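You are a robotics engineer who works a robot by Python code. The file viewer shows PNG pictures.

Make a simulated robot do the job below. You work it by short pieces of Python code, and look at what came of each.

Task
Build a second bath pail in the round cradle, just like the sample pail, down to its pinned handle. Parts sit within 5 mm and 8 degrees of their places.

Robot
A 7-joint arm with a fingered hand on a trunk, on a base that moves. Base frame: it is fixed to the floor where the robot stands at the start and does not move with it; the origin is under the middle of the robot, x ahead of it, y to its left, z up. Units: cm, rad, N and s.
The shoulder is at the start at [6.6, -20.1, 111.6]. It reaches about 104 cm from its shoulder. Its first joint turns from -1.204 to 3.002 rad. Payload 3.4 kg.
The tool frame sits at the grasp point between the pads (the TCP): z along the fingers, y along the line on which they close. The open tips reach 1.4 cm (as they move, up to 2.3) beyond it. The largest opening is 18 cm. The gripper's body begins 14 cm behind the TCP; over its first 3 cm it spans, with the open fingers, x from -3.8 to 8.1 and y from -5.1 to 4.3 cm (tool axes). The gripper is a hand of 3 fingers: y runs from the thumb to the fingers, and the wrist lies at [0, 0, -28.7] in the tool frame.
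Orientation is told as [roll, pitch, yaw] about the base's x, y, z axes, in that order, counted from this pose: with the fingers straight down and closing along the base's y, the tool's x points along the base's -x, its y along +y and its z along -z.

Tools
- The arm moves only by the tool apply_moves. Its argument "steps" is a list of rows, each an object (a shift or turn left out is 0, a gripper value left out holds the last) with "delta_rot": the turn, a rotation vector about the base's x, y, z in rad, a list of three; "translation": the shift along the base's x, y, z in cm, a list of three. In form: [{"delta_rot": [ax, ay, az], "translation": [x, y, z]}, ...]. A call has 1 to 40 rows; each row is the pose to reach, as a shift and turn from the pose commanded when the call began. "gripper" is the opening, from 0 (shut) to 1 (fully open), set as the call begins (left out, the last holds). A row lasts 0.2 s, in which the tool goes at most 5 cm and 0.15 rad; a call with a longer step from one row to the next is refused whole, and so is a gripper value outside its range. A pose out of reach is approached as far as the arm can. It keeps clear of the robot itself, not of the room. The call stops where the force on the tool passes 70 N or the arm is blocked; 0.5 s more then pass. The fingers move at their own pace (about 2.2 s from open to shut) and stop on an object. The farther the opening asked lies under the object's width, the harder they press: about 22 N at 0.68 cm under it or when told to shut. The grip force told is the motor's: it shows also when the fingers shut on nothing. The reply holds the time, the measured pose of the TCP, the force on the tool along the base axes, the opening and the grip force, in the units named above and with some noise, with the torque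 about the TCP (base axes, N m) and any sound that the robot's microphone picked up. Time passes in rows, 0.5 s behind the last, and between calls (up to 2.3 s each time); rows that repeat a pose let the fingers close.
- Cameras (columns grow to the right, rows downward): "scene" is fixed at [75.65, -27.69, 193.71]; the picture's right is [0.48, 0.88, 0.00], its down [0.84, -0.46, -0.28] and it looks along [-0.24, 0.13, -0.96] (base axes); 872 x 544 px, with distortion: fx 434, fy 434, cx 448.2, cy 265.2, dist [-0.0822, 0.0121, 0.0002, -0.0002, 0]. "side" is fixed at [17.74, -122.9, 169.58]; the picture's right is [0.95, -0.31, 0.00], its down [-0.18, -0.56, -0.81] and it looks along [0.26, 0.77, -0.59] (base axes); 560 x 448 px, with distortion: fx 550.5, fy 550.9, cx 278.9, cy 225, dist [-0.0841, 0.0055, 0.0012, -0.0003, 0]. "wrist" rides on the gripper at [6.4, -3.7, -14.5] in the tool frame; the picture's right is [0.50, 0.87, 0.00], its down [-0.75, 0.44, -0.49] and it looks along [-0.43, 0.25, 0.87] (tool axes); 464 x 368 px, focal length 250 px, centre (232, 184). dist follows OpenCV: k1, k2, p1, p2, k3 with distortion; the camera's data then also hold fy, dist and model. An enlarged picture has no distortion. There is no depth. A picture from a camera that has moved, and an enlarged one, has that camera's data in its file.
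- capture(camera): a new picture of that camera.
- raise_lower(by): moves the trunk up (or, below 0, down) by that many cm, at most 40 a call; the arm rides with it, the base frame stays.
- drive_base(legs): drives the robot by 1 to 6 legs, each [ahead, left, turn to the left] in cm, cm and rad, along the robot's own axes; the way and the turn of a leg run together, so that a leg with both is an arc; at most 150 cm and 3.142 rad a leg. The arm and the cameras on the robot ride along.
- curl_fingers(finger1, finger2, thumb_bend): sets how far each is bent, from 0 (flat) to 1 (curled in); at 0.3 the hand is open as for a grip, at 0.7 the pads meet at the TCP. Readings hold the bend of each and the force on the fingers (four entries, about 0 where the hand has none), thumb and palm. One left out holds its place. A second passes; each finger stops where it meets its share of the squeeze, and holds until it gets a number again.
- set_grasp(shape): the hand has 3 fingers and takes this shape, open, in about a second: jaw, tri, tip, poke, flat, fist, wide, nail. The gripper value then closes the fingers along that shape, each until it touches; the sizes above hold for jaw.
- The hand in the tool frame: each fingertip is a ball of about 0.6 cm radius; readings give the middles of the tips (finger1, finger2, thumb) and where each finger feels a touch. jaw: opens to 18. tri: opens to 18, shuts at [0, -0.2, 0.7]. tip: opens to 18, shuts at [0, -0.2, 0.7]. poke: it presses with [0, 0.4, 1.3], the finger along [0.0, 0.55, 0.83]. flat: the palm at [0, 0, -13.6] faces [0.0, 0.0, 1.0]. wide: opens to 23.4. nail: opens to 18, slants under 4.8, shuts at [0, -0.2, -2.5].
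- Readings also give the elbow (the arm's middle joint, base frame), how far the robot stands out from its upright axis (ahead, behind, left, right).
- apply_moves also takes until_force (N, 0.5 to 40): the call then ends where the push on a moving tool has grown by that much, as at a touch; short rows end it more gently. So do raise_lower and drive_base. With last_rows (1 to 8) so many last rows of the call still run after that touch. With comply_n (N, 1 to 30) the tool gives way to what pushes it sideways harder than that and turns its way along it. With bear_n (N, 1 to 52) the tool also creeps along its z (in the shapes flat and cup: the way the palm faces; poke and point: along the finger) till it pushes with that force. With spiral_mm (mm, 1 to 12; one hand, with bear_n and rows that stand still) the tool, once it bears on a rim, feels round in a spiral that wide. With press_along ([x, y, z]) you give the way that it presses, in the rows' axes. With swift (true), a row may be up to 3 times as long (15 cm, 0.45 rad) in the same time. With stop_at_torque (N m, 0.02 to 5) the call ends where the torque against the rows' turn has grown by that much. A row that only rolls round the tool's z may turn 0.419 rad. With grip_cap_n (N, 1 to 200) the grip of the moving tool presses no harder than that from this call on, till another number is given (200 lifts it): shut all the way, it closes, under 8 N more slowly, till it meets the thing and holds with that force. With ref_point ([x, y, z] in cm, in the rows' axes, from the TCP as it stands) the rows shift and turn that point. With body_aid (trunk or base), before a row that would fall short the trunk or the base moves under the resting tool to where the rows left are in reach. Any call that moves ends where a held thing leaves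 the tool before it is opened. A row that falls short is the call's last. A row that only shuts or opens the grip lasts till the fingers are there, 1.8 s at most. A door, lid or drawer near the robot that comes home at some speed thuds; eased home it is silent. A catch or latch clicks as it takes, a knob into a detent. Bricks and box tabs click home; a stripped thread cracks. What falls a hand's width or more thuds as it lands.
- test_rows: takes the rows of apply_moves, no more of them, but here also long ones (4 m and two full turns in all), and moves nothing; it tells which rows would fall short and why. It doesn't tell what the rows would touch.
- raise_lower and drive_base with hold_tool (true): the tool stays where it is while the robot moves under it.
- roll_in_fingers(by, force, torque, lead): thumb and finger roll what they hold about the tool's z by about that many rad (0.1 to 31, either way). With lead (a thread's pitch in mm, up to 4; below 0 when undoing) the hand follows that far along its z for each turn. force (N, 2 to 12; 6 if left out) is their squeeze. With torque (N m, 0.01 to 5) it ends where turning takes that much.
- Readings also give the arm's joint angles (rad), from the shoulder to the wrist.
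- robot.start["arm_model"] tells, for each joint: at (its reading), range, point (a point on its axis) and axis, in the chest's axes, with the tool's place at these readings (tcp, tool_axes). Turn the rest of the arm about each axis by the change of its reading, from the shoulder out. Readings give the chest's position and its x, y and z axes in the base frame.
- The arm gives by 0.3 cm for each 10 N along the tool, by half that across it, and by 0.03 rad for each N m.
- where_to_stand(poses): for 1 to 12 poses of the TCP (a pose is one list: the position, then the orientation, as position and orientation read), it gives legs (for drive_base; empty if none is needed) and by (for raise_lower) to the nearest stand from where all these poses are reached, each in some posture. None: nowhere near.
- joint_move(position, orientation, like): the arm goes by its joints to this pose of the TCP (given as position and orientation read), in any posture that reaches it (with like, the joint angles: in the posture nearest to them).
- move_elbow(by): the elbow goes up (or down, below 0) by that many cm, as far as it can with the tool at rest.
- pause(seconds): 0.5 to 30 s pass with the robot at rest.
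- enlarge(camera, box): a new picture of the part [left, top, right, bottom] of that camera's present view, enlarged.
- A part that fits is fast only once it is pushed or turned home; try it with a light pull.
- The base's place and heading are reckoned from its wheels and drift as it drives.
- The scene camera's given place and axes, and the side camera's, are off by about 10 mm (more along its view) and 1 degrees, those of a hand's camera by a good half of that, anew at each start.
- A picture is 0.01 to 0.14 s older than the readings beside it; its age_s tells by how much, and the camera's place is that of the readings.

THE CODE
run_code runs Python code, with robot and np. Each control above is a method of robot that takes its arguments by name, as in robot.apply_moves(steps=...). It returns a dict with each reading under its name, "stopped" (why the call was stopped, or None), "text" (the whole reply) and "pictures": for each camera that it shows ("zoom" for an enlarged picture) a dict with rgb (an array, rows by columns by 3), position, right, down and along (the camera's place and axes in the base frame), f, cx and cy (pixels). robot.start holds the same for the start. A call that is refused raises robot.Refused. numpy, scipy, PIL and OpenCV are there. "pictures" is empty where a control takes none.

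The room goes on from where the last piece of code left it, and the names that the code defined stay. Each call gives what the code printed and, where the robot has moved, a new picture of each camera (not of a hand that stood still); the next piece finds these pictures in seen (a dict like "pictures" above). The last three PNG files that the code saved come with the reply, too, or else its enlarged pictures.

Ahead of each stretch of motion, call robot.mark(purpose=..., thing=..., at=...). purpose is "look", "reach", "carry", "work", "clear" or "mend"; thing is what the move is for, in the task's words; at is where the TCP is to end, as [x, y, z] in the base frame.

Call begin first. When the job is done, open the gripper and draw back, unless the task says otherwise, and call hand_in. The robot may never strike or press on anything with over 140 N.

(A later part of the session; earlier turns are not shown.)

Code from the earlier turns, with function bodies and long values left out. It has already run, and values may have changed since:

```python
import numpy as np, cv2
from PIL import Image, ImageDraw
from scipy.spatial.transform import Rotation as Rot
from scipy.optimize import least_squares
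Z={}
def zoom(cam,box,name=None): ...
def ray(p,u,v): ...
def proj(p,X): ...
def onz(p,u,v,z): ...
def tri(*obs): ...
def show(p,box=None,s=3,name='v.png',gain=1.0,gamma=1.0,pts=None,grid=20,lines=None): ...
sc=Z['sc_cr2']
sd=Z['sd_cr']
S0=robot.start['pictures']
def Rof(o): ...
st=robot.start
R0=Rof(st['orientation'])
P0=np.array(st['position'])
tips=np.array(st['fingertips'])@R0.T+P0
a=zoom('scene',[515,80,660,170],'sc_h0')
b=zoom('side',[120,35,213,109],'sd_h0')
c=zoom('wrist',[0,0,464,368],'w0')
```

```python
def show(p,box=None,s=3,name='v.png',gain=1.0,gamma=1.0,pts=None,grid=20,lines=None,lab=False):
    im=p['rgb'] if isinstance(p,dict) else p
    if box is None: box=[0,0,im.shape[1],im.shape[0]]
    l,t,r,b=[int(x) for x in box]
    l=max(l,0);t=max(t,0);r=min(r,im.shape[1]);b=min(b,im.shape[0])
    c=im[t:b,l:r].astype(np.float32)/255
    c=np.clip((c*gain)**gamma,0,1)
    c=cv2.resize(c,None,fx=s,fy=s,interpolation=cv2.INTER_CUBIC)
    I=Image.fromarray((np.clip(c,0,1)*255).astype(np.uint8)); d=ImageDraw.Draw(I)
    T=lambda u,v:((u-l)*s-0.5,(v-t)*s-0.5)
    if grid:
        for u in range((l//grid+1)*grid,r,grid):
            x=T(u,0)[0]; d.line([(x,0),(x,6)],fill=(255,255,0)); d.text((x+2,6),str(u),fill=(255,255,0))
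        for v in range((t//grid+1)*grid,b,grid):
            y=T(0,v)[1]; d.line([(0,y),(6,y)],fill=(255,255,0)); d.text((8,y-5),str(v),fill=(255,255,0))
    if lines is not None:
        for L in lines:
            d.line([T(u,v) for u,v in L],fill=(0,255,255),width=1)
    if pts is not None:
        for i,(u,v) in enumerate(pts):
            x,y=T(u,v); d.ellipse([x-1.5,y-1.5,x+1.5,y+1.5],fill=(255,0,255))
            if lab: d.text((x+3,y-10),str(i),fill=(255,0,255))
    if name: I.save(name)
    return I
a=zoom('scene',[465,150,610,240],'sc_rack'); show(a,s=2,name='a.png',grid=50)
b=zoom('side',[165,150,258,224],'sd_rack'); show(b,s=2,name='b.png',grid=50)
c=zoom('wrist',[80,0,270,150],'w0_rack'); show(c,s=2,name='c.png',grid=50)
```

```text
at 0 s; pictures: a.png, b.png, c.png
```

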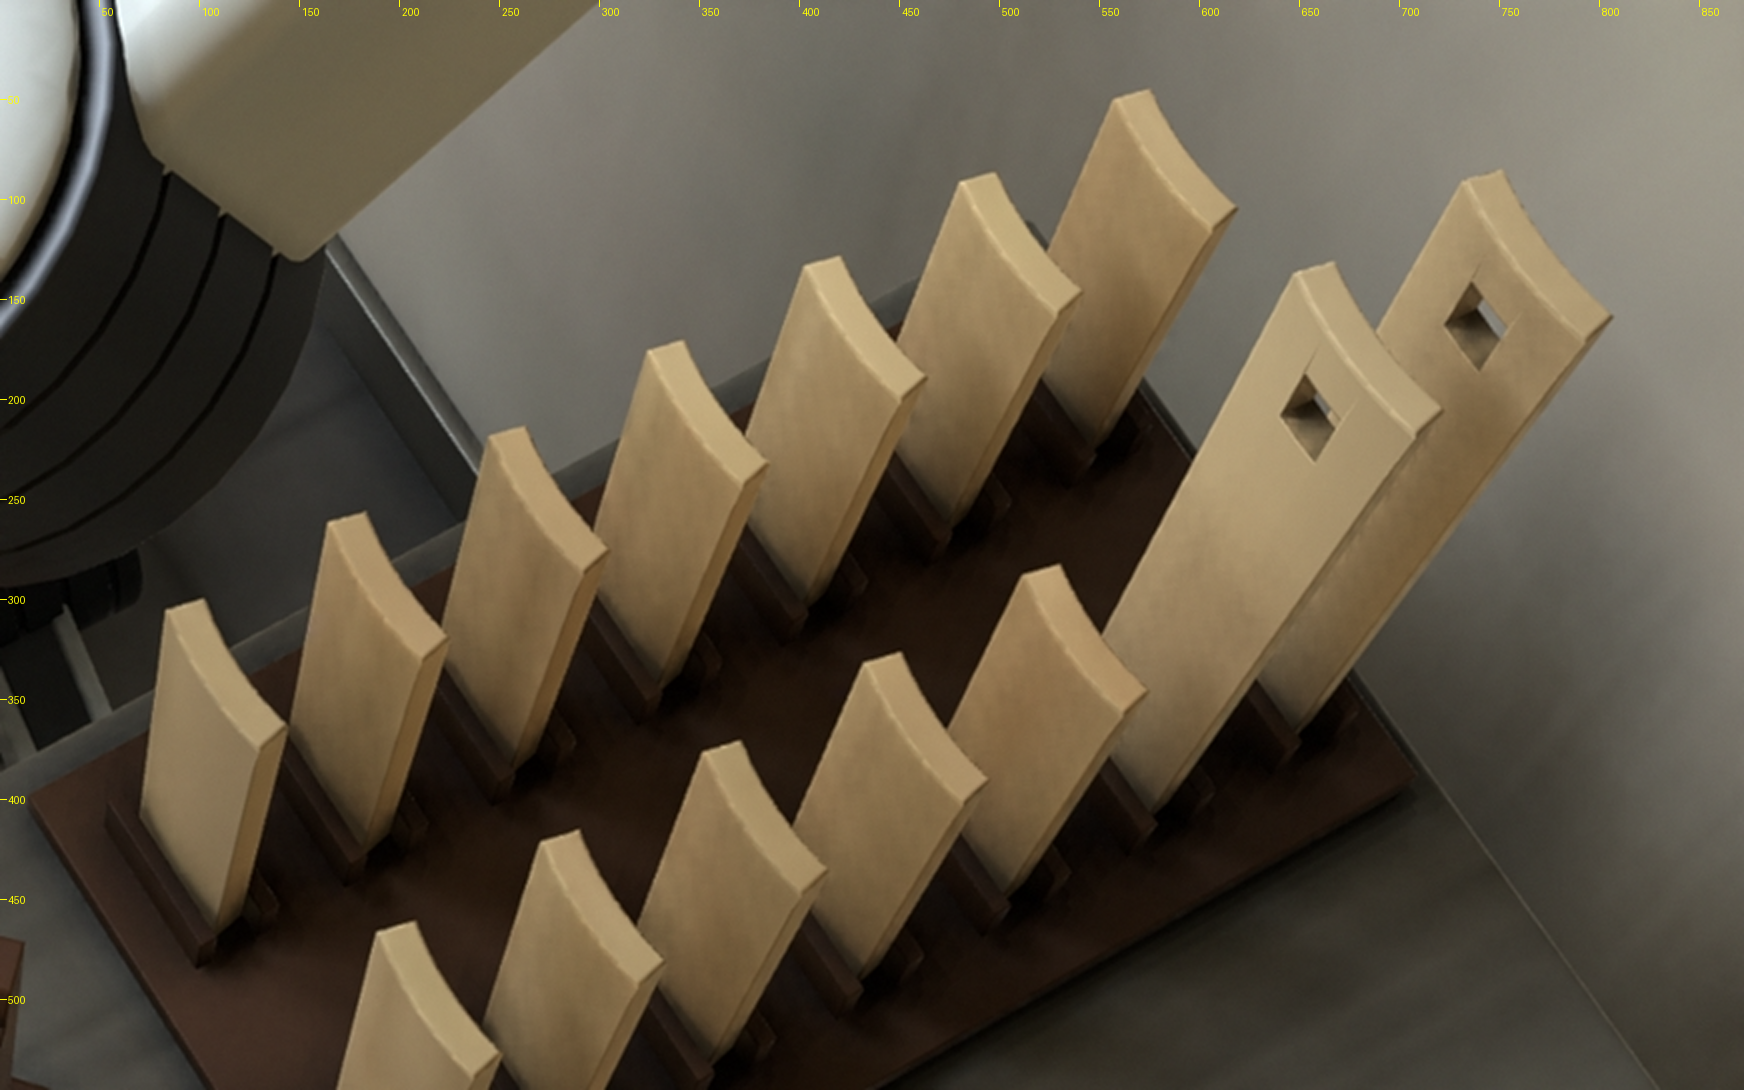

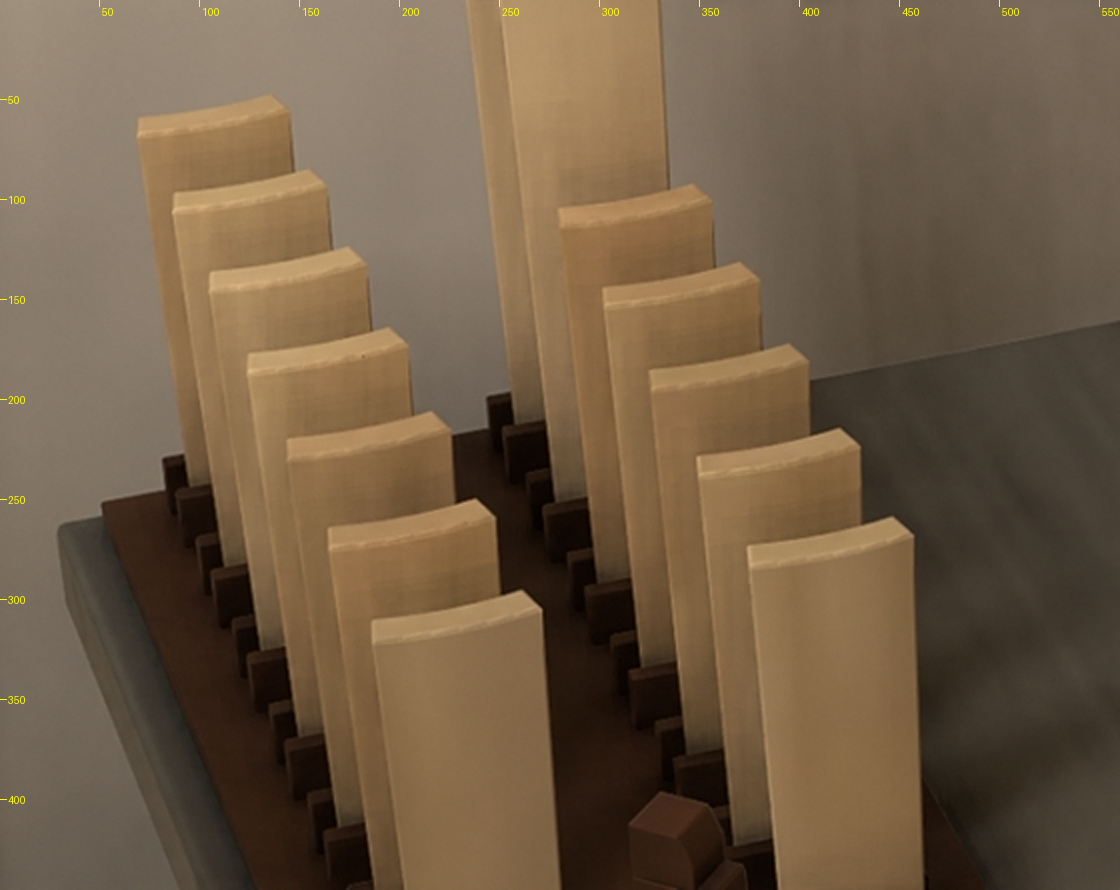

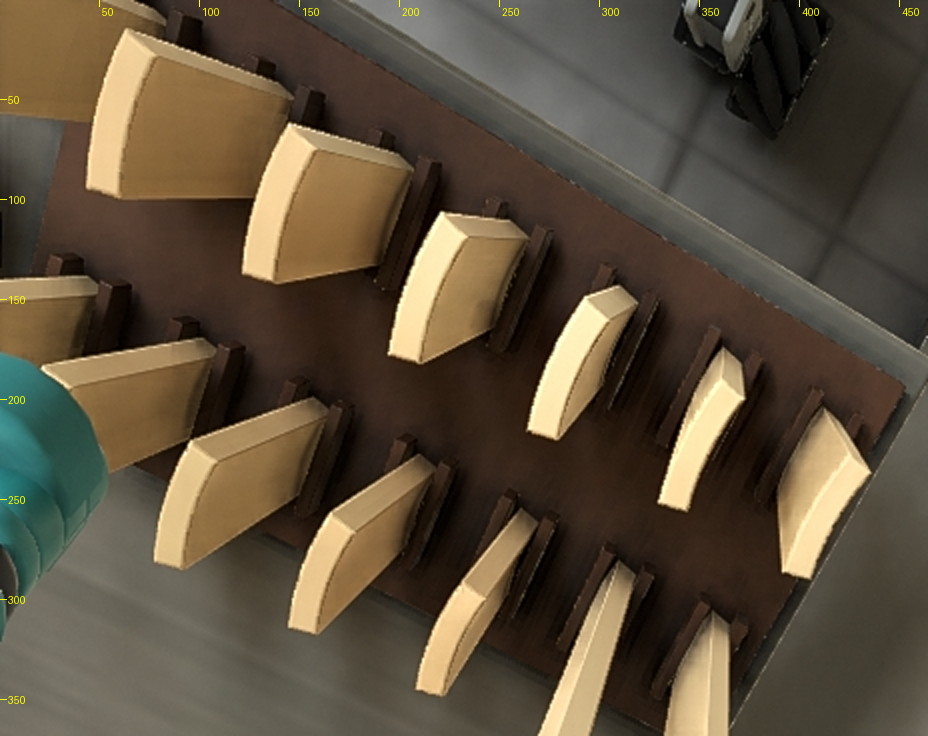

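```python
OBS=[]  # (picture name, point name, u, v, sigma px)
def add(pic,s,d,off=(0,0),sig=0.7):
    for n,(x,y) in d.items(): OBS.append((pic,n,off[0]+(x+0.5)/s,off[1]+(y+0.5)/s,sig))
def add4(pic,s,d,order=('on','in','of','if'),off=(0,0)):
    for n,L in d.items(): add(pic,s,{n+o:p for o,p in zip(order,L) if p is not None},off)
add4('sc_rack',2,dict(A0=[(165,609),(204,598),(262,749),(288,729)],A1=[(327,521),(365,512),(421,660),(448,639)],A2=[(487,435),(524,426),(582,571),(609,550)],A3=[(646,349),(682,340),(743,484),(769,463)],A4=[(803,265),(839,256),(902,399),(928,378)],A5=[(959,181),(994,172),(1057,314),(1083,293)],A6=[(1113,98),(1149,89),(1212,229),(1238,208)],B0=[(376,931),(415,921),(474,1076),(502,1055)],B1=[(540,841),(579,829),(638,982),(665,961)],B2=[(702,751),(740,740),(801,892),(828,871)],B3=[(863,662),(901,651),(962,801),(989,779)],B4=[(1022,574),(1059,564),(1122,713),(1148,691)],B5=[(1293,272),(1333,261),(1415,434),(1444,410)],B6=[(1462,181),(1501,170),(1585,341),(1614,317)]))
add4('sd_rack',2,dict(A0=[(372,620),(373,642),(523,590),(542,608)],A1=[(329,527),(329,549),(477,499),(496,517)],A2=[(288,438),(288,460),(433,411),(452,428)],A3=[(248,353),(248,374),(390,327),(408,344)],A4=[(210,271),(210,292),(349,246),(367,263)],A5=[(174,193),(173,212),(310,169),(328,185)],A6=[(139,118),(137,137),(272,95),(290,110)],B0=[(748,546),(750,568),(894,517),(914,535)],B1=[(697,456),(699,477),(840,428),(860,446)],B2=[(650,370),(651,390),(789,344),(809,360)],B3=[(604,287),(605,307),(741,262),(760,278)],B4=[(559,208),(560,227),(694,184),(712,200)]),order=('in','on','if','of'))
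add4('w0_rack',2,dict(A1=[(128,30),(155,54),(87,188),(121,198)],A2=[(289,124),(316,149),(243,274),(276,283)],A3=[(442,211),(467,236),(388,354),(419,363)],A4=[(586,295),(610,319),(527,430),(557,439)],A5=[(722,376),(745,398),(658,503),(688,511)],A6=[(851,452),(871,473),(781,572),(810,579)],B2=[(189,441),(216,463),(154,561),(184,569)],B3=[(329,511),(353,532),(289,627),(317,634)],B4=[(462,580),(484,599),(416,689),(444,696)]))
a=zoom('side',[185,100,278,174],'sd_tall'); show(a,s=2,name='a.png',grid=50)
b=zoom('side',[265,105,358,179],'sd_pail'); show(b,s=2,name='b.png',grid=50,gain=1.3)
c=zoom('wrist',[40,120,280,310],'w0_pail'); show(c,s=2.5,name='c.png',grid=50,gain=1.3)
for i in range(3):
    p=robot.capture(camera='wrist'); q=p['pictures']['wrist']; print(q['position'],q['along'],p.get('position'),p.get('orientation'))
```

```text
[ 32.08  21.64 125.31] [ 0.426  0.246 -0.871] None None
[ 32.08  21.64 125.31] [ 0.426  0.246 -0.871] None None
[ 32.08  21.64 125.31] [ 0.426  0.246 -0.871] None None
at 0 s; pictures: a.png, b.png, c.png
```

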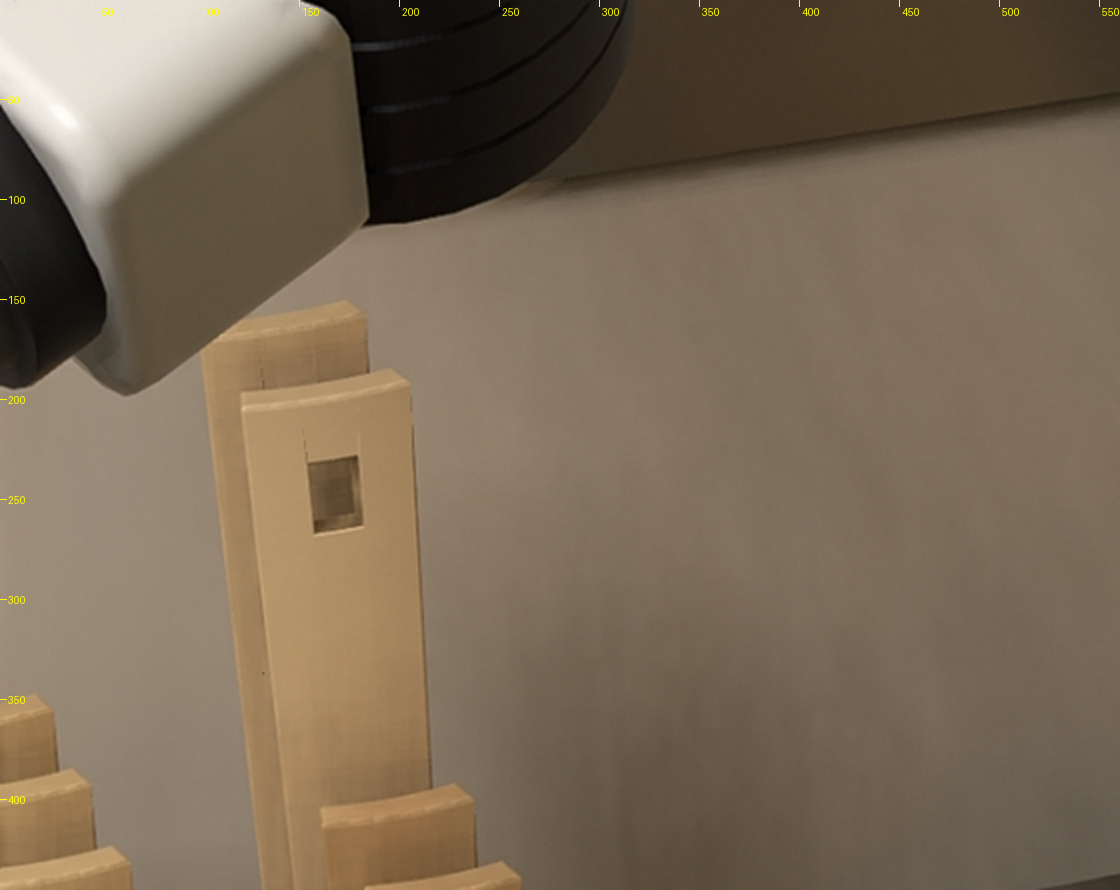

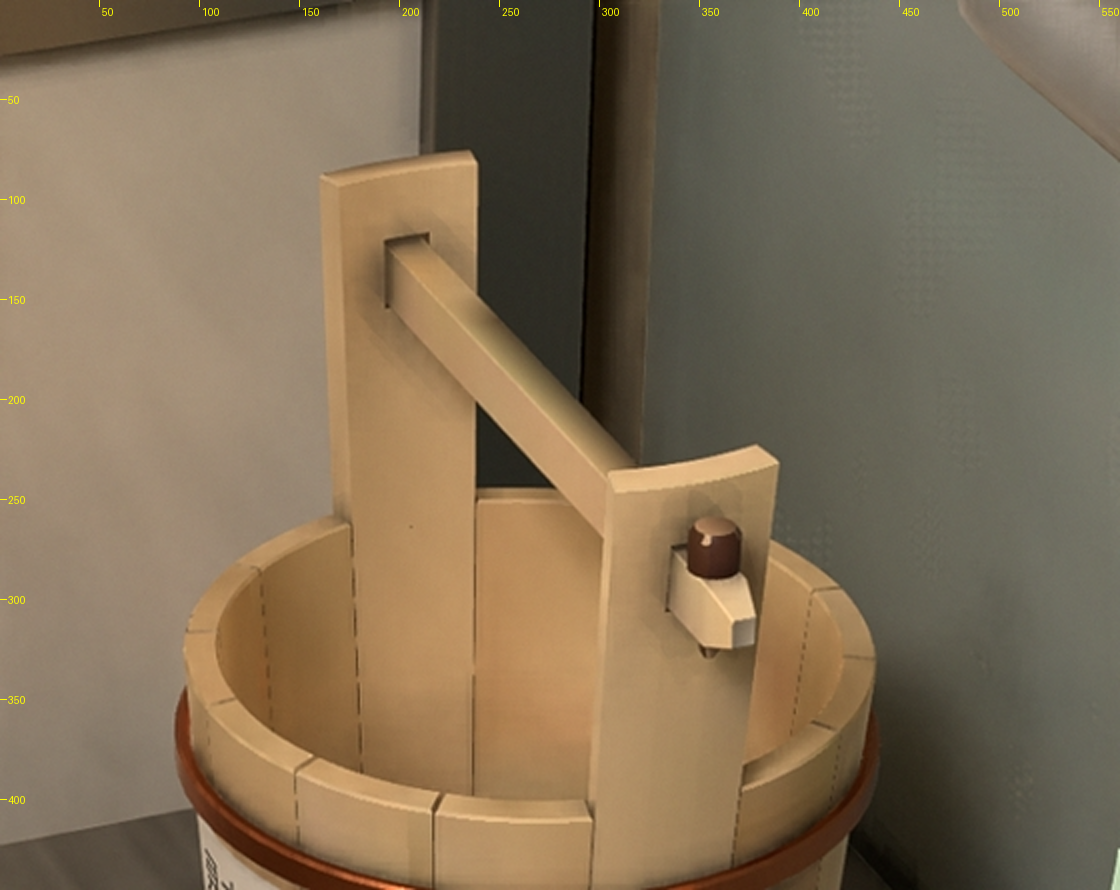

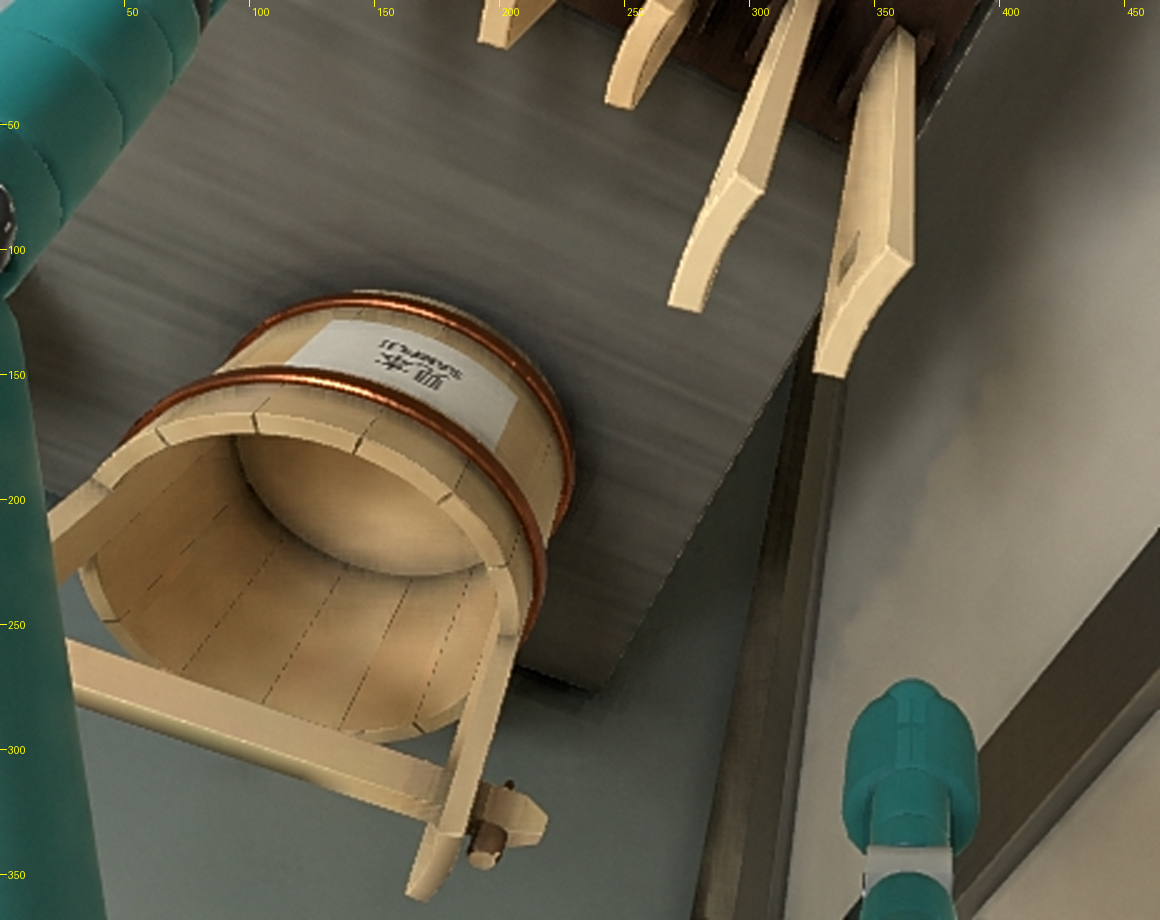

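```python
add4('sd_tall',2,dict(B5=[(241,393),(243,411),(393,369),(411,384)],B6=[None,None,(348,300),(366,315)]),order=('in','on','if','of'))
add('sd_tall',2,dict(B5h1=(308,462),B5h2=(358,455),B5h3=(363,526),B5h4=(314,535)))
add('sc_rack',2,dict(B5h1=(1305,373),B5h2=(1340,421),B5h3=(1314,463),B5h4=(1280,416)))
add4('w0_pail',2.5,dict(B5=[(738,172),(764,192),(667,305),(699,312)],B6=[(890,244),(913,263),(813,372),(845,377)]))
# sample: SL = far (+y) tall stave, SR = near (-y)
add4('sd_pail',2,dict(SL=[(319,174),(337,188),(471,150),(478,166)],SR=[(613,491),(607,470),(779,462),(757,444)]))
add4('w0_pail',2.5,dict(SL=[(465,835),(434,830),(426,901),(404,893)]))
a=zoom('scene',[545,255,690,345],'sc_pail'); show(a,[100,20,750,545],s=2,name='a.png',grid=50,gain=1.4)
b=zoom('side',[250,325,370,395],'sd_han'); show(b,s=2,name='b.png',grid=50,gain=1.2)
c=zoom('scene',[255,300,400,390],'sc_han'); show(c,[200,0,750,545],s=2,name='c.png',grid=50,gain=1.0)
```

```text
at 0 s; pictures: a.png, b.png, c.png
```

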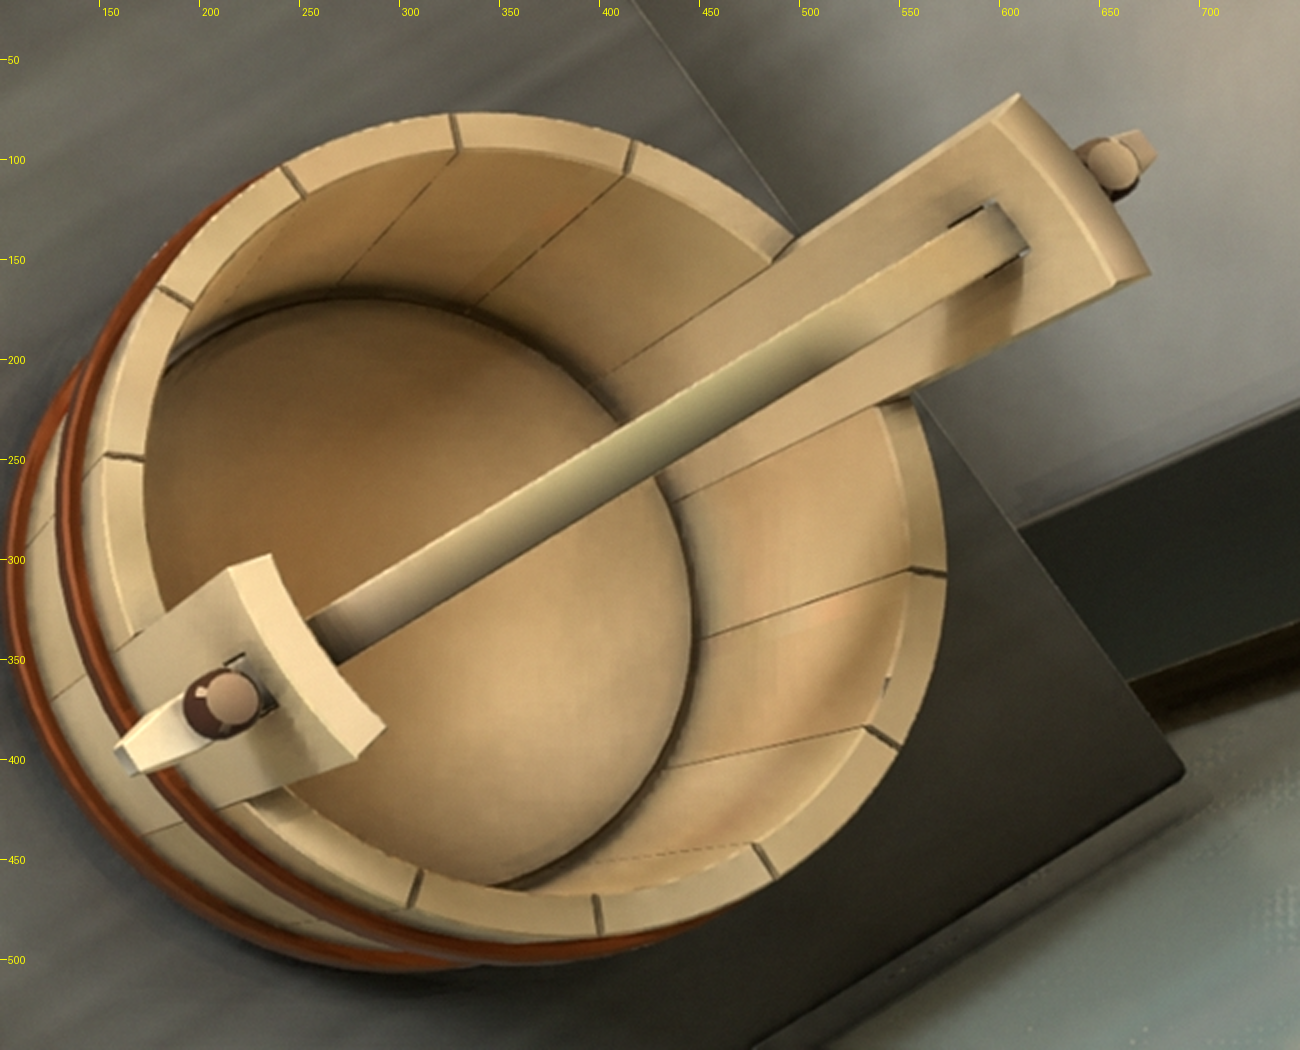

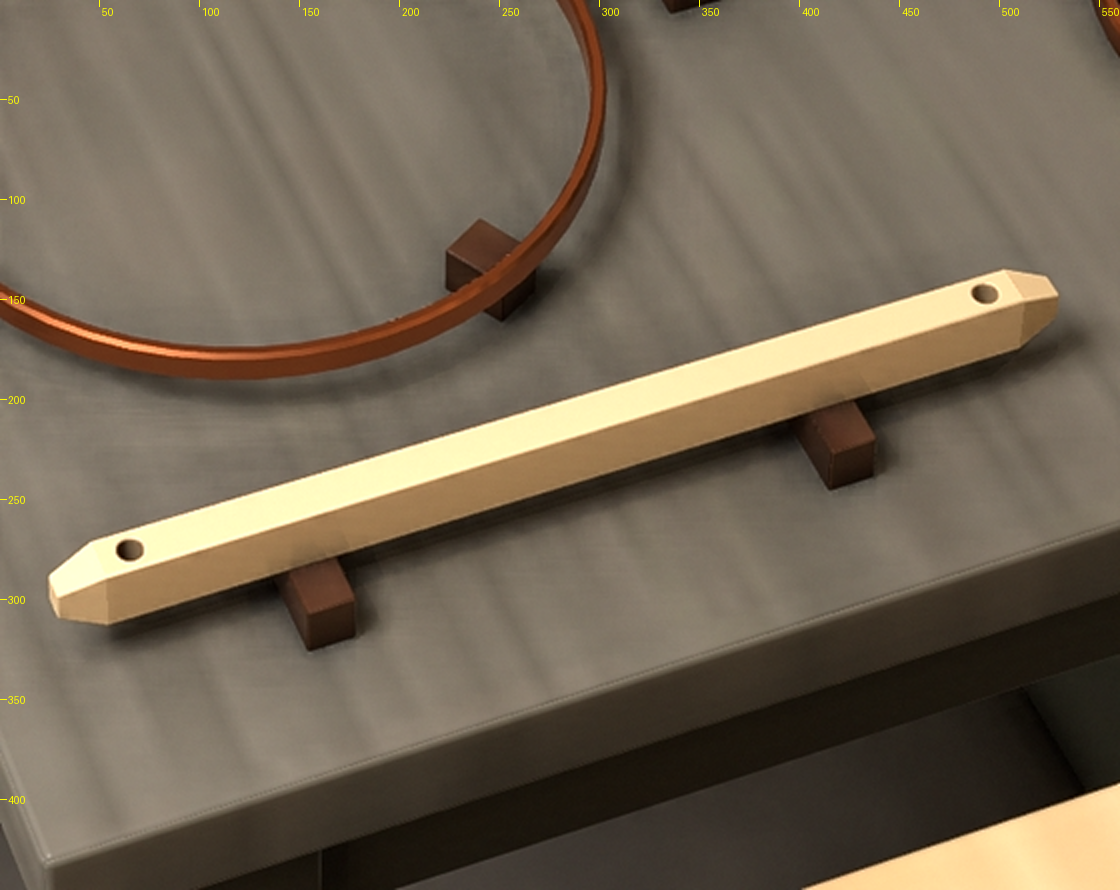

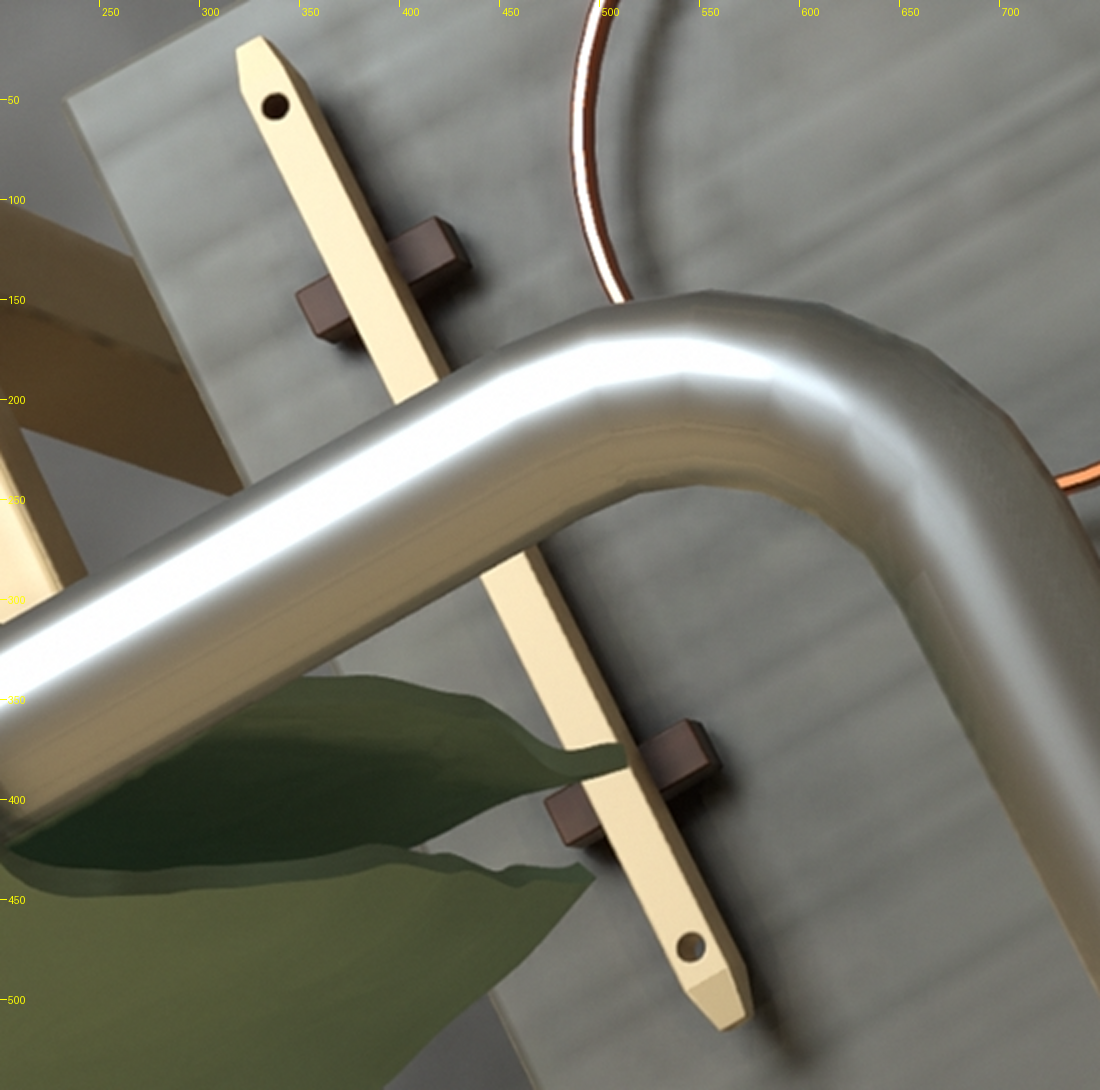

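```python
add4('sc_pail',2,dict(SL=[(1018,93),(992,120),(1151,273),(1116,284)],SR=[(228,568),(270,553),(356,758),(386,727)]),off=(100,20))
add('sc_pail',2,dict(SRpin=(234,697),Tback=(1186,772)),off=(100,20))
add('sd_pail',2,dict(SRpin=(715,527)))
add('sc_han',2,dict(Hh1=(275,105),Hh2=(691,946),Hb1=(295,294),Hb2=(318,336),Hb3=(544,801),Hb4=(565,845),T0=(65,99),Ht1=(686,989),Ht2=(725,968)),off=(200,0))
add('sd_han',2,dict(Hh1=(130,549),Hh2=(985,293),Hb1=(307,614),Hb2=(354,601),Hb3=(830,451),Hb4=(875,438),T0=(47,864),Ht1=(1023,301),Ht2=(1007,269)))
# cradle posts: a=(-x,+y), b=(+x,+y), c=(+x,-y), d=(-x,-y)
add('sc_cr2',2,dict(Pb1=(959,529),Pb2=(945,584),Pc1=(406,892),Pc2=(350,880),Pd1=(62,303),Pd2=(45,356),Pa1=(589,15),Pa2=(642,28),Rk1=(976,412)),off=(180,0))
add('sd_cr',3,dict(Pb1=(193,127),Pb2=(276,147),Pc1=(633,678),Pc2=(595,730)),off=(270,20))
add('sd_cr',3,dict(Pd1=(201,933),Pd2=(293,962),Rk1=(536,605)),off=(40,20))
CAL={'scene':np.zeros(6),'side':np.zeros(6),'wrist':np.zeros(6)}
def fix(p,cal=None,extra=None):
    if isinstance(p,str): p=Z[p]
    c=(cal or CAL)[p['cam']]
    if extra is not None: c=c+extra
    M=np.c_[p['right'],p['down'],p['along']]
    U,_,Vt=np.linalg.svd(M); M=U@Vt
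    M2=M@Rot.from_rotvec(c[3:]).as_matrix()
    q=dict(p); q['position']=np.array(p['position'])+M@c[:3]; q['right'],q['down'],q['along']=M2.T
    return q
PLANES=[]; KNOWN={}
def BA(verbose=True,posesig=(0.05,0.002)):
    from collections import Counter
    cnt=Counter(o[1] for o in OBS)
    names=sorted(n for n in cnt if cnt[n]>=2 or n in KNOWN)
    idx={n:i for i,n in enumerate(names)}
    obs=[o for o in OBS if o[1] in idx]
    pics=sorted(set(o[0] for o in obs))
    wk=sorted(set(tuple(Z[p]['position']) for p in pics if Z[p]['cam']=='wrist'))
    X0=np.array([KNOWN[n][0] if n in KNOWN else tri(*[(fix(o[0]),o[2],o[3]) for o in obs if o[1]==n])[0] for n in names])
    G={p:(np.array([idx[o[1]] for o in obs if o[0]==p]),np.array([o[2:4] for o in obs if o[0]==p]),np.array([o[4] for o in obs if o[0]==p])) for p in pics}
    nw=6*len(wk)
    def unpack(x): return dict(scene=x[:6],side=x[6:12],wrist=x[12:18]),x[18:18+nw].reshape(-1,6),x[18+nw:].reshape(-1,3)
    def res(x,det=False):
        cal,E,X=unpack(x); r=[];D={}
        for p,(i,uv,s) in G.items():
            ex=E[wk.index(tuple(Z[p]['position']))] if Z[p]['cam']=='wrist' else None
            e=(proj(fix(p,cal,ex),X[i])-uv); D[p]=e; r.append((e/s[:,None]).ravel())
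        if det: return D
        for k,w in (('scene',1),('side',1),('wrist',0.55)):
            r.append(cal[k]/(w*np.array([.6,.6,1.0,.011,.011,.011])))
        r.append((E/np.array([posesig[0]]*3+[posesig[1]]*3)).ravel())
        for L,s in PLANES:
            z=X[[idx[n] for n in L if n in idx],2]; r.append((z-z.mean())/s)
        for n,(x0,s) in KNOWN.items():
            if n in idx: r.append((X[idx[n]]-x0)/s)
        return np.concatenate(r)
    x=np.r_[CAL['scene'],CAL['side'],CAL['wrist'],np.zeros(nw),X0.ravel()]
    S=least_squares(res,x,x_scale='jac',max_nfev=30)
    cal,E,X=unpack(S.x)
    for k in cal: CAL[k]=cal[k].copy()
    cov=np.linalg.pinv(S.jac.T@S.jac); sd=np.sqrt(np.diag(cov))
    if verbose:
        for j,k in enumerate(cal): print(k,cal[k][:3],np.degrees(cal[k][3:]),'sd',sd[6*j:6*j+3],np.degrees(sd[6*j+3:6*j+6]))
        for p,e in res(S.x,True).items():
            n=np.linalg.norm(e,axis=1); print(p,len(n),'rms %.2f'%np.sqrt((n**2).mean()),[(names[G[p][0][i]],round(n[i],1)) for i in np.where(n>1.8)[0]])
        print('pt sd',sd[18+nw:].reshape(-1,3).mean(0)); print('E',E[:,:3],np.degrees(E[:,3:]))
    return {n:X[idx[n]] for n in names}
shorts=['A%d'%i for i in range(7)]+['B%d'%i for i in range(5)]
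PLANES=[([s+c for s in shorts for c in('on','in','of','if')],0.06),(['Hh1','Hh2'],0.02),(['Pb1','Pb2','Pc1','Pc2','Pd1','Pd2'],0.02),(['Hb1','Hb2','Hb3','Hb4'],0.02)]
PT=BA()
for s in shorts+['B5','B6','SL','SR']:
    c=[PT[s+k] for k in('on','in','of','if')]
    print(s,np.mean(c,0),'wo %.2f wi %.2f t %.2f'%(np.linalg.norm(c[0]-c[2]),np.linalg.norm(c[1]-c[3]),(np.linalg.norm(c[0]-c[1])+np.linalg.norm(c[2]-c[3]))/2),'yaw %.1f'%np.degrees(np.arctan2(*(c[2]+c[3]-c[0]-c[1])[[1,0]])))
for n in PT:
    if n[0] not in 'AB' or 'h' in n: print(n,PT[n])
```

```text
scene [-0.164  0.033  1.183] [ 0.195 -0.393 -0.277] sd [0.351 0.343 0.527] [0.09  0.118 0.19 ]
side [-0.012  0.171 -0.389] [0.382 0.326 0.546] sd [0.458 0.401 0.759] [0.072 0.164 0.132]
wrist [ 0.043  0.163 -0.202] [ 0.489 -0.041 -0.233] sd [0.305 0.29  0.416] [0.146 0.196 0.196]
sc_cr2 7 rms 0.46 []
sc_han 9 rms 0.49 []
sc_pail 9 rms 0.57 []
sc_rack 60 rms 0.64 []
sd_cr 7 rms 0.44 []
sd_han 9 rms 0.54 []
sd_pail 9 rms 0.67 []
sd_rack 48 rms 0.63 []
sd_tall 10 rms 0.61 []
w0_pail 12 rms 0.72 []
w0_rack 36 rms 0.46 []
pt sd [0.33  0.338 0.465]
E [[ 0.001  0.004 -0.002]] [[ 0.053 -0.004 -0.026]]
A0 [38.304  2.41  88.372] wo 3.94 wi 3.57 t 0.85 yaw 2.4
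A1 [38.168  6.601 88.376] wo 3.93 wi 3.54 t 0.84 yaw 1.7
A2 [38.04  10.819 88.377] wo 3.92 wi 3.52 t 0.86 yaw 2.1
A3 [37.903 15.028 88.384] wo 3.94 wi 3.53 t 0.85 yaw 2.0
A4 [37.781 19.254 88.369] wo 3.95 wi 3.54 t 0.86 yaw 2.2
A5 [37.656 23.475 88.362] wo 3.94 wi 3.53 t 0.87 yaw 2.0
A6 [37.532 27.695 88.355] wo 3.95 wi 3.51 t 0.87 yaw 1.7
B0 [47.137  2.659 88.357] wo 3.93 wi 3.55 t 0.86 yaw 2.1
B1 [46.989  6.877 88.368] wo 3.89 wi 3.53 t 0.86 yaw 1.8
B2 [46.877 11.078 88.376] wo 3.90 wi 3.51 t 0.87 yaw 2.2
B3 [46.744 15.295 88.381] wo 3.91 wi 3.51 t 0.87 yaw 2.3
B4 [46.619 19.511 88.369] wo 3.91 wi 3.51 t 0.86 yaw 2.2
B5 [46.513 23.769 97.88 ] wo 4.29 wi 3.91 t 0.85 yaw 1.5
B6 [46.385 28.013 97.824] wo 4.32 wi 3.92 t 0.85 yaw 1.4
SL [74.798 25.679 97.027] wo 4.27 wi 3.94 t 0.83 yaw 1.8
SR [75.326  7.386 97.079] wo 4.29 wi 3.91 t 0.84 yaw 1.1
B5h1 [45.908 23.082 96.287]
B5h2 [47.177 23.129 96.254]
B5h3 [47.162 23.151 94.283]
B5h4 [45.895 23.13  94.259]
Hb1 [ 42.348 -52.549  76.885]
Hb2 [ 43.481 -52.499  76.873]
Hb3 [ 55.421 -52.128  76.89 ]
Hb4 [ 56.541 -52.112  76.892]
Hh1 [ 38.689 -50.872  78.641]
Hh2 [ 60.091 -50.232  78.633]
Ht1 [ 60.856 -50.71   78.562]
Ht2 [ 60.877 -49.761  78.673]
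Pb1 [55.675 -4.016 87.192]
Pb2 [56.669 -4.96  87.195]
Pc1 [ 57.095 -19.295  87.193]
Pc2 [ 56.211 -20.265  87.19 ]
Pd1 [ 40.86  -19.745  87.191]
Pd2 [ 41.853 -20.713  87.185]
Rk1 [51.153  0.377 76.323]
SLif [76.788 25.357 97.01 ]
SLin [72.851 25.188 97.041]
SLof [76.912 26.127 97.036]
SLon [72.64  26.043 97.021]
SRif [77.259  7.822 97.156]
SRin [73.352  7.755 97.145]
SRof [77.493  7.032 97.015]
SRon [73.2    6.937 97.002]
SRpin [75.396  5.92  96.174]
T0 [ 35.131 -55.847  75.302]
at 0 s; pictures: none, as the robot has not moved
```

```python
from scipy.ndimage import map_coordinates, gaussian_filter
def samp(im,uv):
    return np.stack([map_coordinates(im[...,c],[uv[...,1]-0.5,uv[...,0]-0.5],order=1,mode='nearest') for c in range(3)],-1)
def edges(p,X,T,w=4,thr=4):
    "nearest strong edge along normals for 3D points X with tangents T"
    im=gaussian_filter(p['rgb'].astype(float),(0.7,0.7,0))
    uv=proj(p,X); t=proj(p,X+0.01*T)-uv; t/=np.linalg.norm(t,axis=1)[:,None]; n=np.c_[-t[:,1],t[:,0]]
    ds=np.arange(-w,w+.01,0.25)
    pr=sum(samp(im,uv[:,None]+ds[None,:,None]*n[:,None]+k*t[:,None]) for k in(-1,0,1))/3
    g=np.linalg.norm(np.gradient(pr,0.25,axis=1),axis=2)
    k=g.argmax(1); ok=(k>0)&(k<len(ds)-1)&(g.max(1)>thr)&(uv[:,0]>3)&(uv[:,1]>3)&(uv[:,0]<im.shape[1]-3)&(uv[:,1]<im.shape[0]-3)
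    return uv+ds[k][:,None]*n,n,ok
def circ(c,r,a0=0,a1=360,n=90,ax=np.eye(3)):
    a=np.radians(np.linspace(a0,a1,n)); return np.array(c)+r*(np.outer(np.cos(a),ax[0])+np.outer(np.sin(a),ax[1])),np.outer(-np.sin(a),ax[0])+np.outer(np.cos(a),ax[1])
def fitmodel(model,x0,ws=(6,3,2),thr=3,prior=None):
    "model(x)-> list of (picname, X, T)"
    x=np.array(x0,float); C={}
    def P(n):
        if n not in C: C[n]=fix(n)
        return C[n]
    for w in ws:
        E=[edges(P(n),X,T,w,thr) for n,X,T in model(x)]
        def res(x):
            r=[((proj(P(n),X)-e)*nn).sum(1)[ok] for (n,X,T),(e,nn,ok) in zip(model(x),E)]
            if prior is not None: r.append((x-np.array(x0))/np.array(prior))
            return np.concatenate(r)
        S=least_squares(res,x,loss='cauchy',f_scale=0.5); x=S.x
    return x,np.median(np.abs(S.fun)),len(S.fun)
Z['sd_cr3']=zoom('side',[208,215,301,289])
sc=fix('sc_cr2'); sd=fix('sd_cr3')
print(tri((sc,428.8,269.8),(fix('sd_cr'),247,349)))
c0=[48.9,-12.0]
L=lambda p,C:[proj(p,circ(c,r)[0]) for c,r in C]
C=[(c0+[78.6],3.9),(c0+[77.1],6.9),(c0+[76.7],11.8)]
show(sc,[180,0,700,545],s=2,name='a.png',gain=1.8,gamma=0.8,lines=L(sc,C))
show(sd,s=2,name='b.png',gain=1.8,gamma=0.8,lines=L(sd,C))
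```

```text
(array([ 48.78 , -12.36 ,  78.692]), [0.03, 0.03])
at 0 s; pictures: a.png, b.png
```

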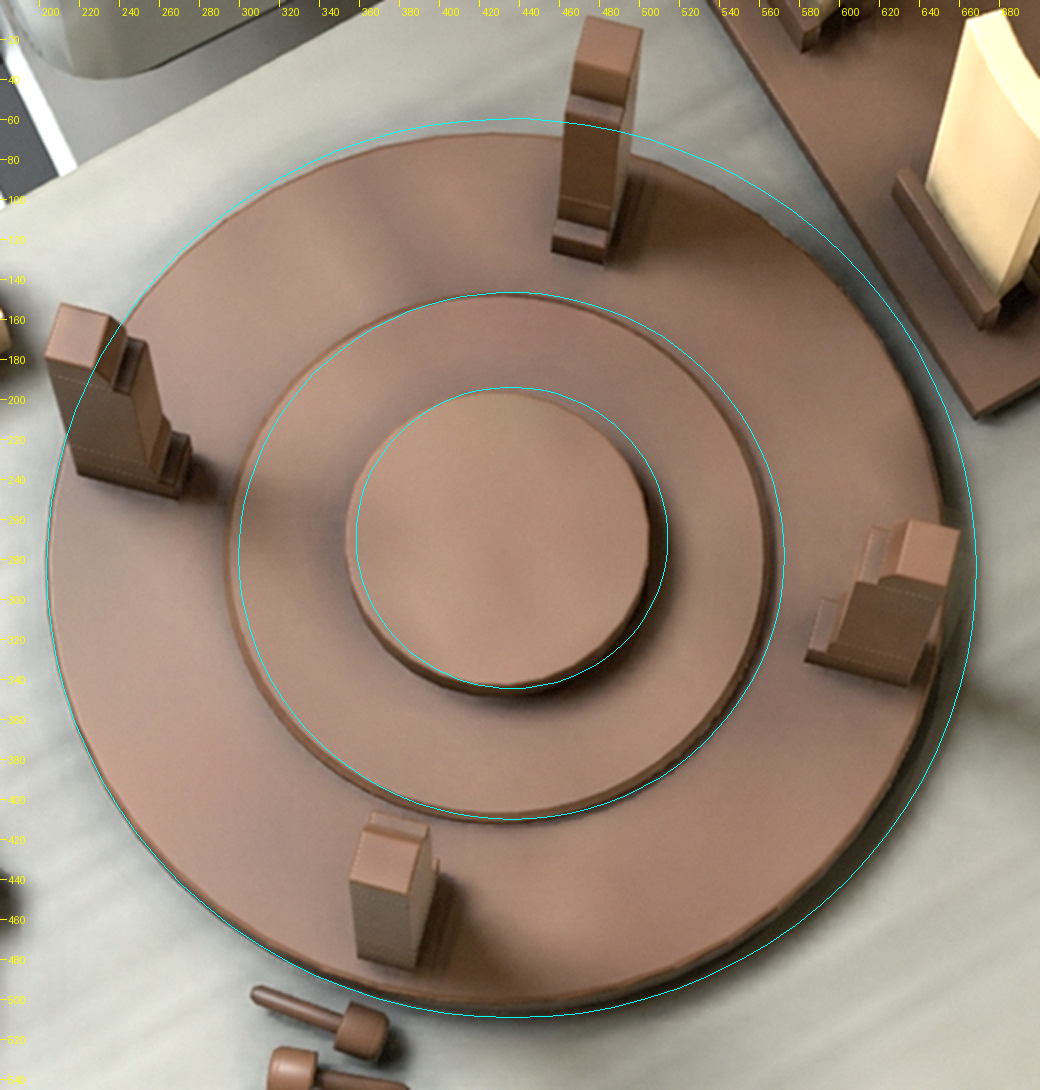

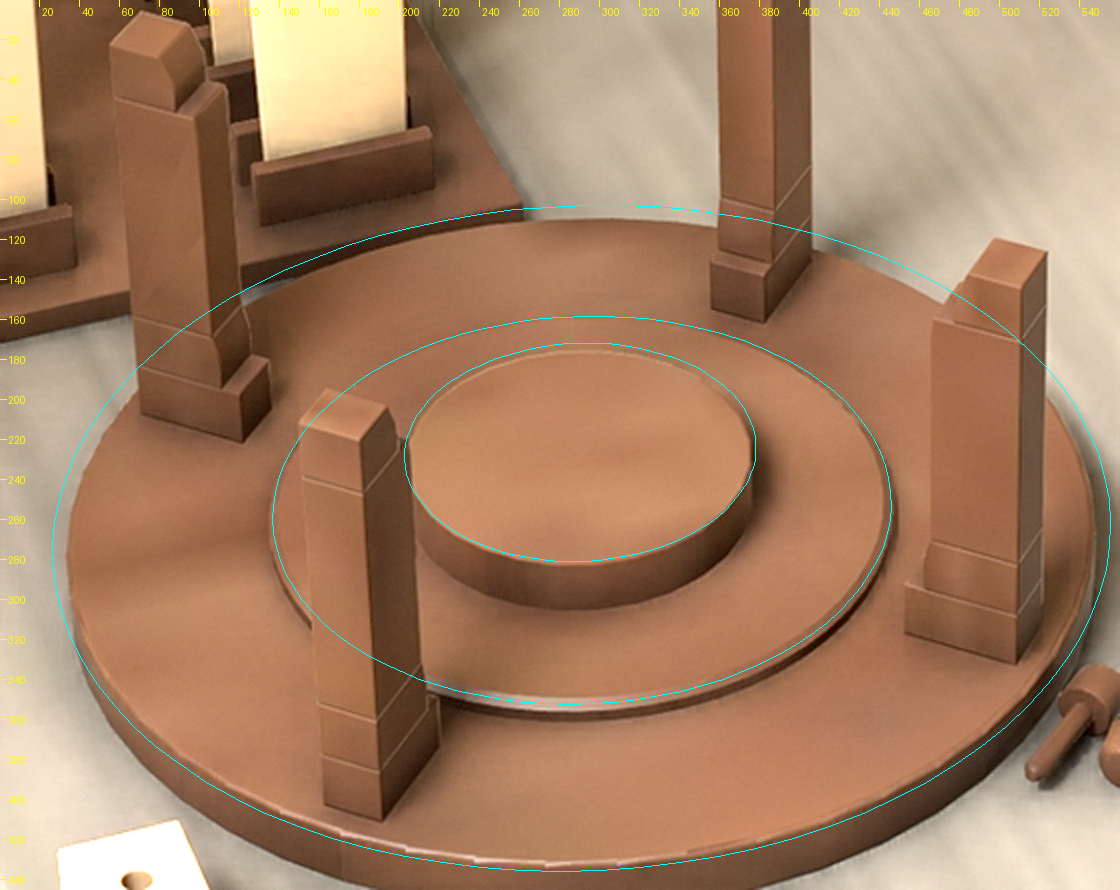

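```python
def m(x):
    c=list(x[:2]); o=[]
    o.append(('sc_cr2',*circ(c+[x[2]],x[3]))); o.append(('sd_cr3',*circ(c+[x[2]],x[3])))
    o.append(('sc_cr2',*circ(c+[x[4]],x[5],60,250))); o.append(('sd_cr3',*circ(c+[x[4]],x[5],0,160)))
    return o
x,e,n=fitmodel(m,[48.78,-12.36,78.69,3.8,76.7,11.4],ws=(4,2,1.5)); print(x,e,n)
CC=x[:2].copy()
for k in ['Pb1','Pb2','Pc1','Pc2','Pd1','Pd2']:
    d=PT[k][:2]-CC; print(k,np.linalg.norm(d),np.degrees(np.arctan2(d[1],d[0])))
def onplane(p,u,v,P,n):
    o,d=ray(p,u,v); return o+d*((np.array(P)-o)@n)/(d@n)
sd=fix('sd_cr3')
for ang,side,pts in ((136.8,1,[(110,40),(155,52),(172,80),(176,112),(195,117),(211,338),(218,360),(222,387),(238,393),(243,442),(140,415),(113,98)]),(-43.2,-1,[(1022,285),(968,273),(955,305),(953,323),(933,318),(931,541),(925,565),(925,589),(905,583),(906,632),(1016,662),(1021,341)])):
    a=np.radians(ang); er=np.array([np.cos(a),np.sin(a),0]); et=np.array([-np.sin(a),np.cos(a),0])
    print(ang)
    for u,v in pts:
        X=onplane(sd,(u+.5)/2,(v+.5)/2,np.r_[CC,0]+side*0.68*et,et); print('  r %.2f z %.2f'%((X-np.r_[CC,0])@er,X[2]))
a=zoom('scene',[300,265,445,355],'sc_h1'); b=zoom('scene',[335,378,480,468],'sc_h2'); c=zoom('side',[228,285,321,359],'sd_h1')
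show(a,s=1.5,name='a.png',grid=50); show(b,s=1.5,name='b.png',grid=50,gain=1.5); show(c,s=2,name='c.png',grid=50,gain=1.3)
```

```text
[ 48.756 -12.384  78.737   3.768  76.91   11.418] 0.24075698118518002 287
Pb1 10.857589577444974 50.4146978188083
Pb2 10.850110817594448 43.175160159538386
Pc1 10.830621105762718 -39.650582583605775
Pc2 10.84884884295177 -46.59131475243613
Pd1 10.79512400811493 -137.0097732495327
Pd2 10.817832931804881 -129.64761896333687
136.8
  r 10.81 z 87.35
  r 9.69 z 87.35
  r 9.31 z 86.71
  r 9.27 z 85.86
  r 8.80 z 85.86
  r 8.82 z 79.78
  r 8.68 z 79.20
  r 8.63 z 78.45
  r 8.23 z 78.41
  r 8.19 z 77.02
  r 10.86 z 76.95
  r 10.86 z 85.78
-43.2
  r 10.85 z 87.25
  r 9.63 z 87.19
  r 9.34 z 86.27
  r 9.30 z 85.78
  r 8.84 z 85.77
  r 8.81 z 79.74
  r 8.67 z 79.03
  r 8.67 z 78.36
  r 8.19 z 78.37
  r 8.22 z 77.00
  r 10.82 z 77.04
  r 10.84 z 85.79
at 0 s; pictures: a.png, b.png, c.png
```

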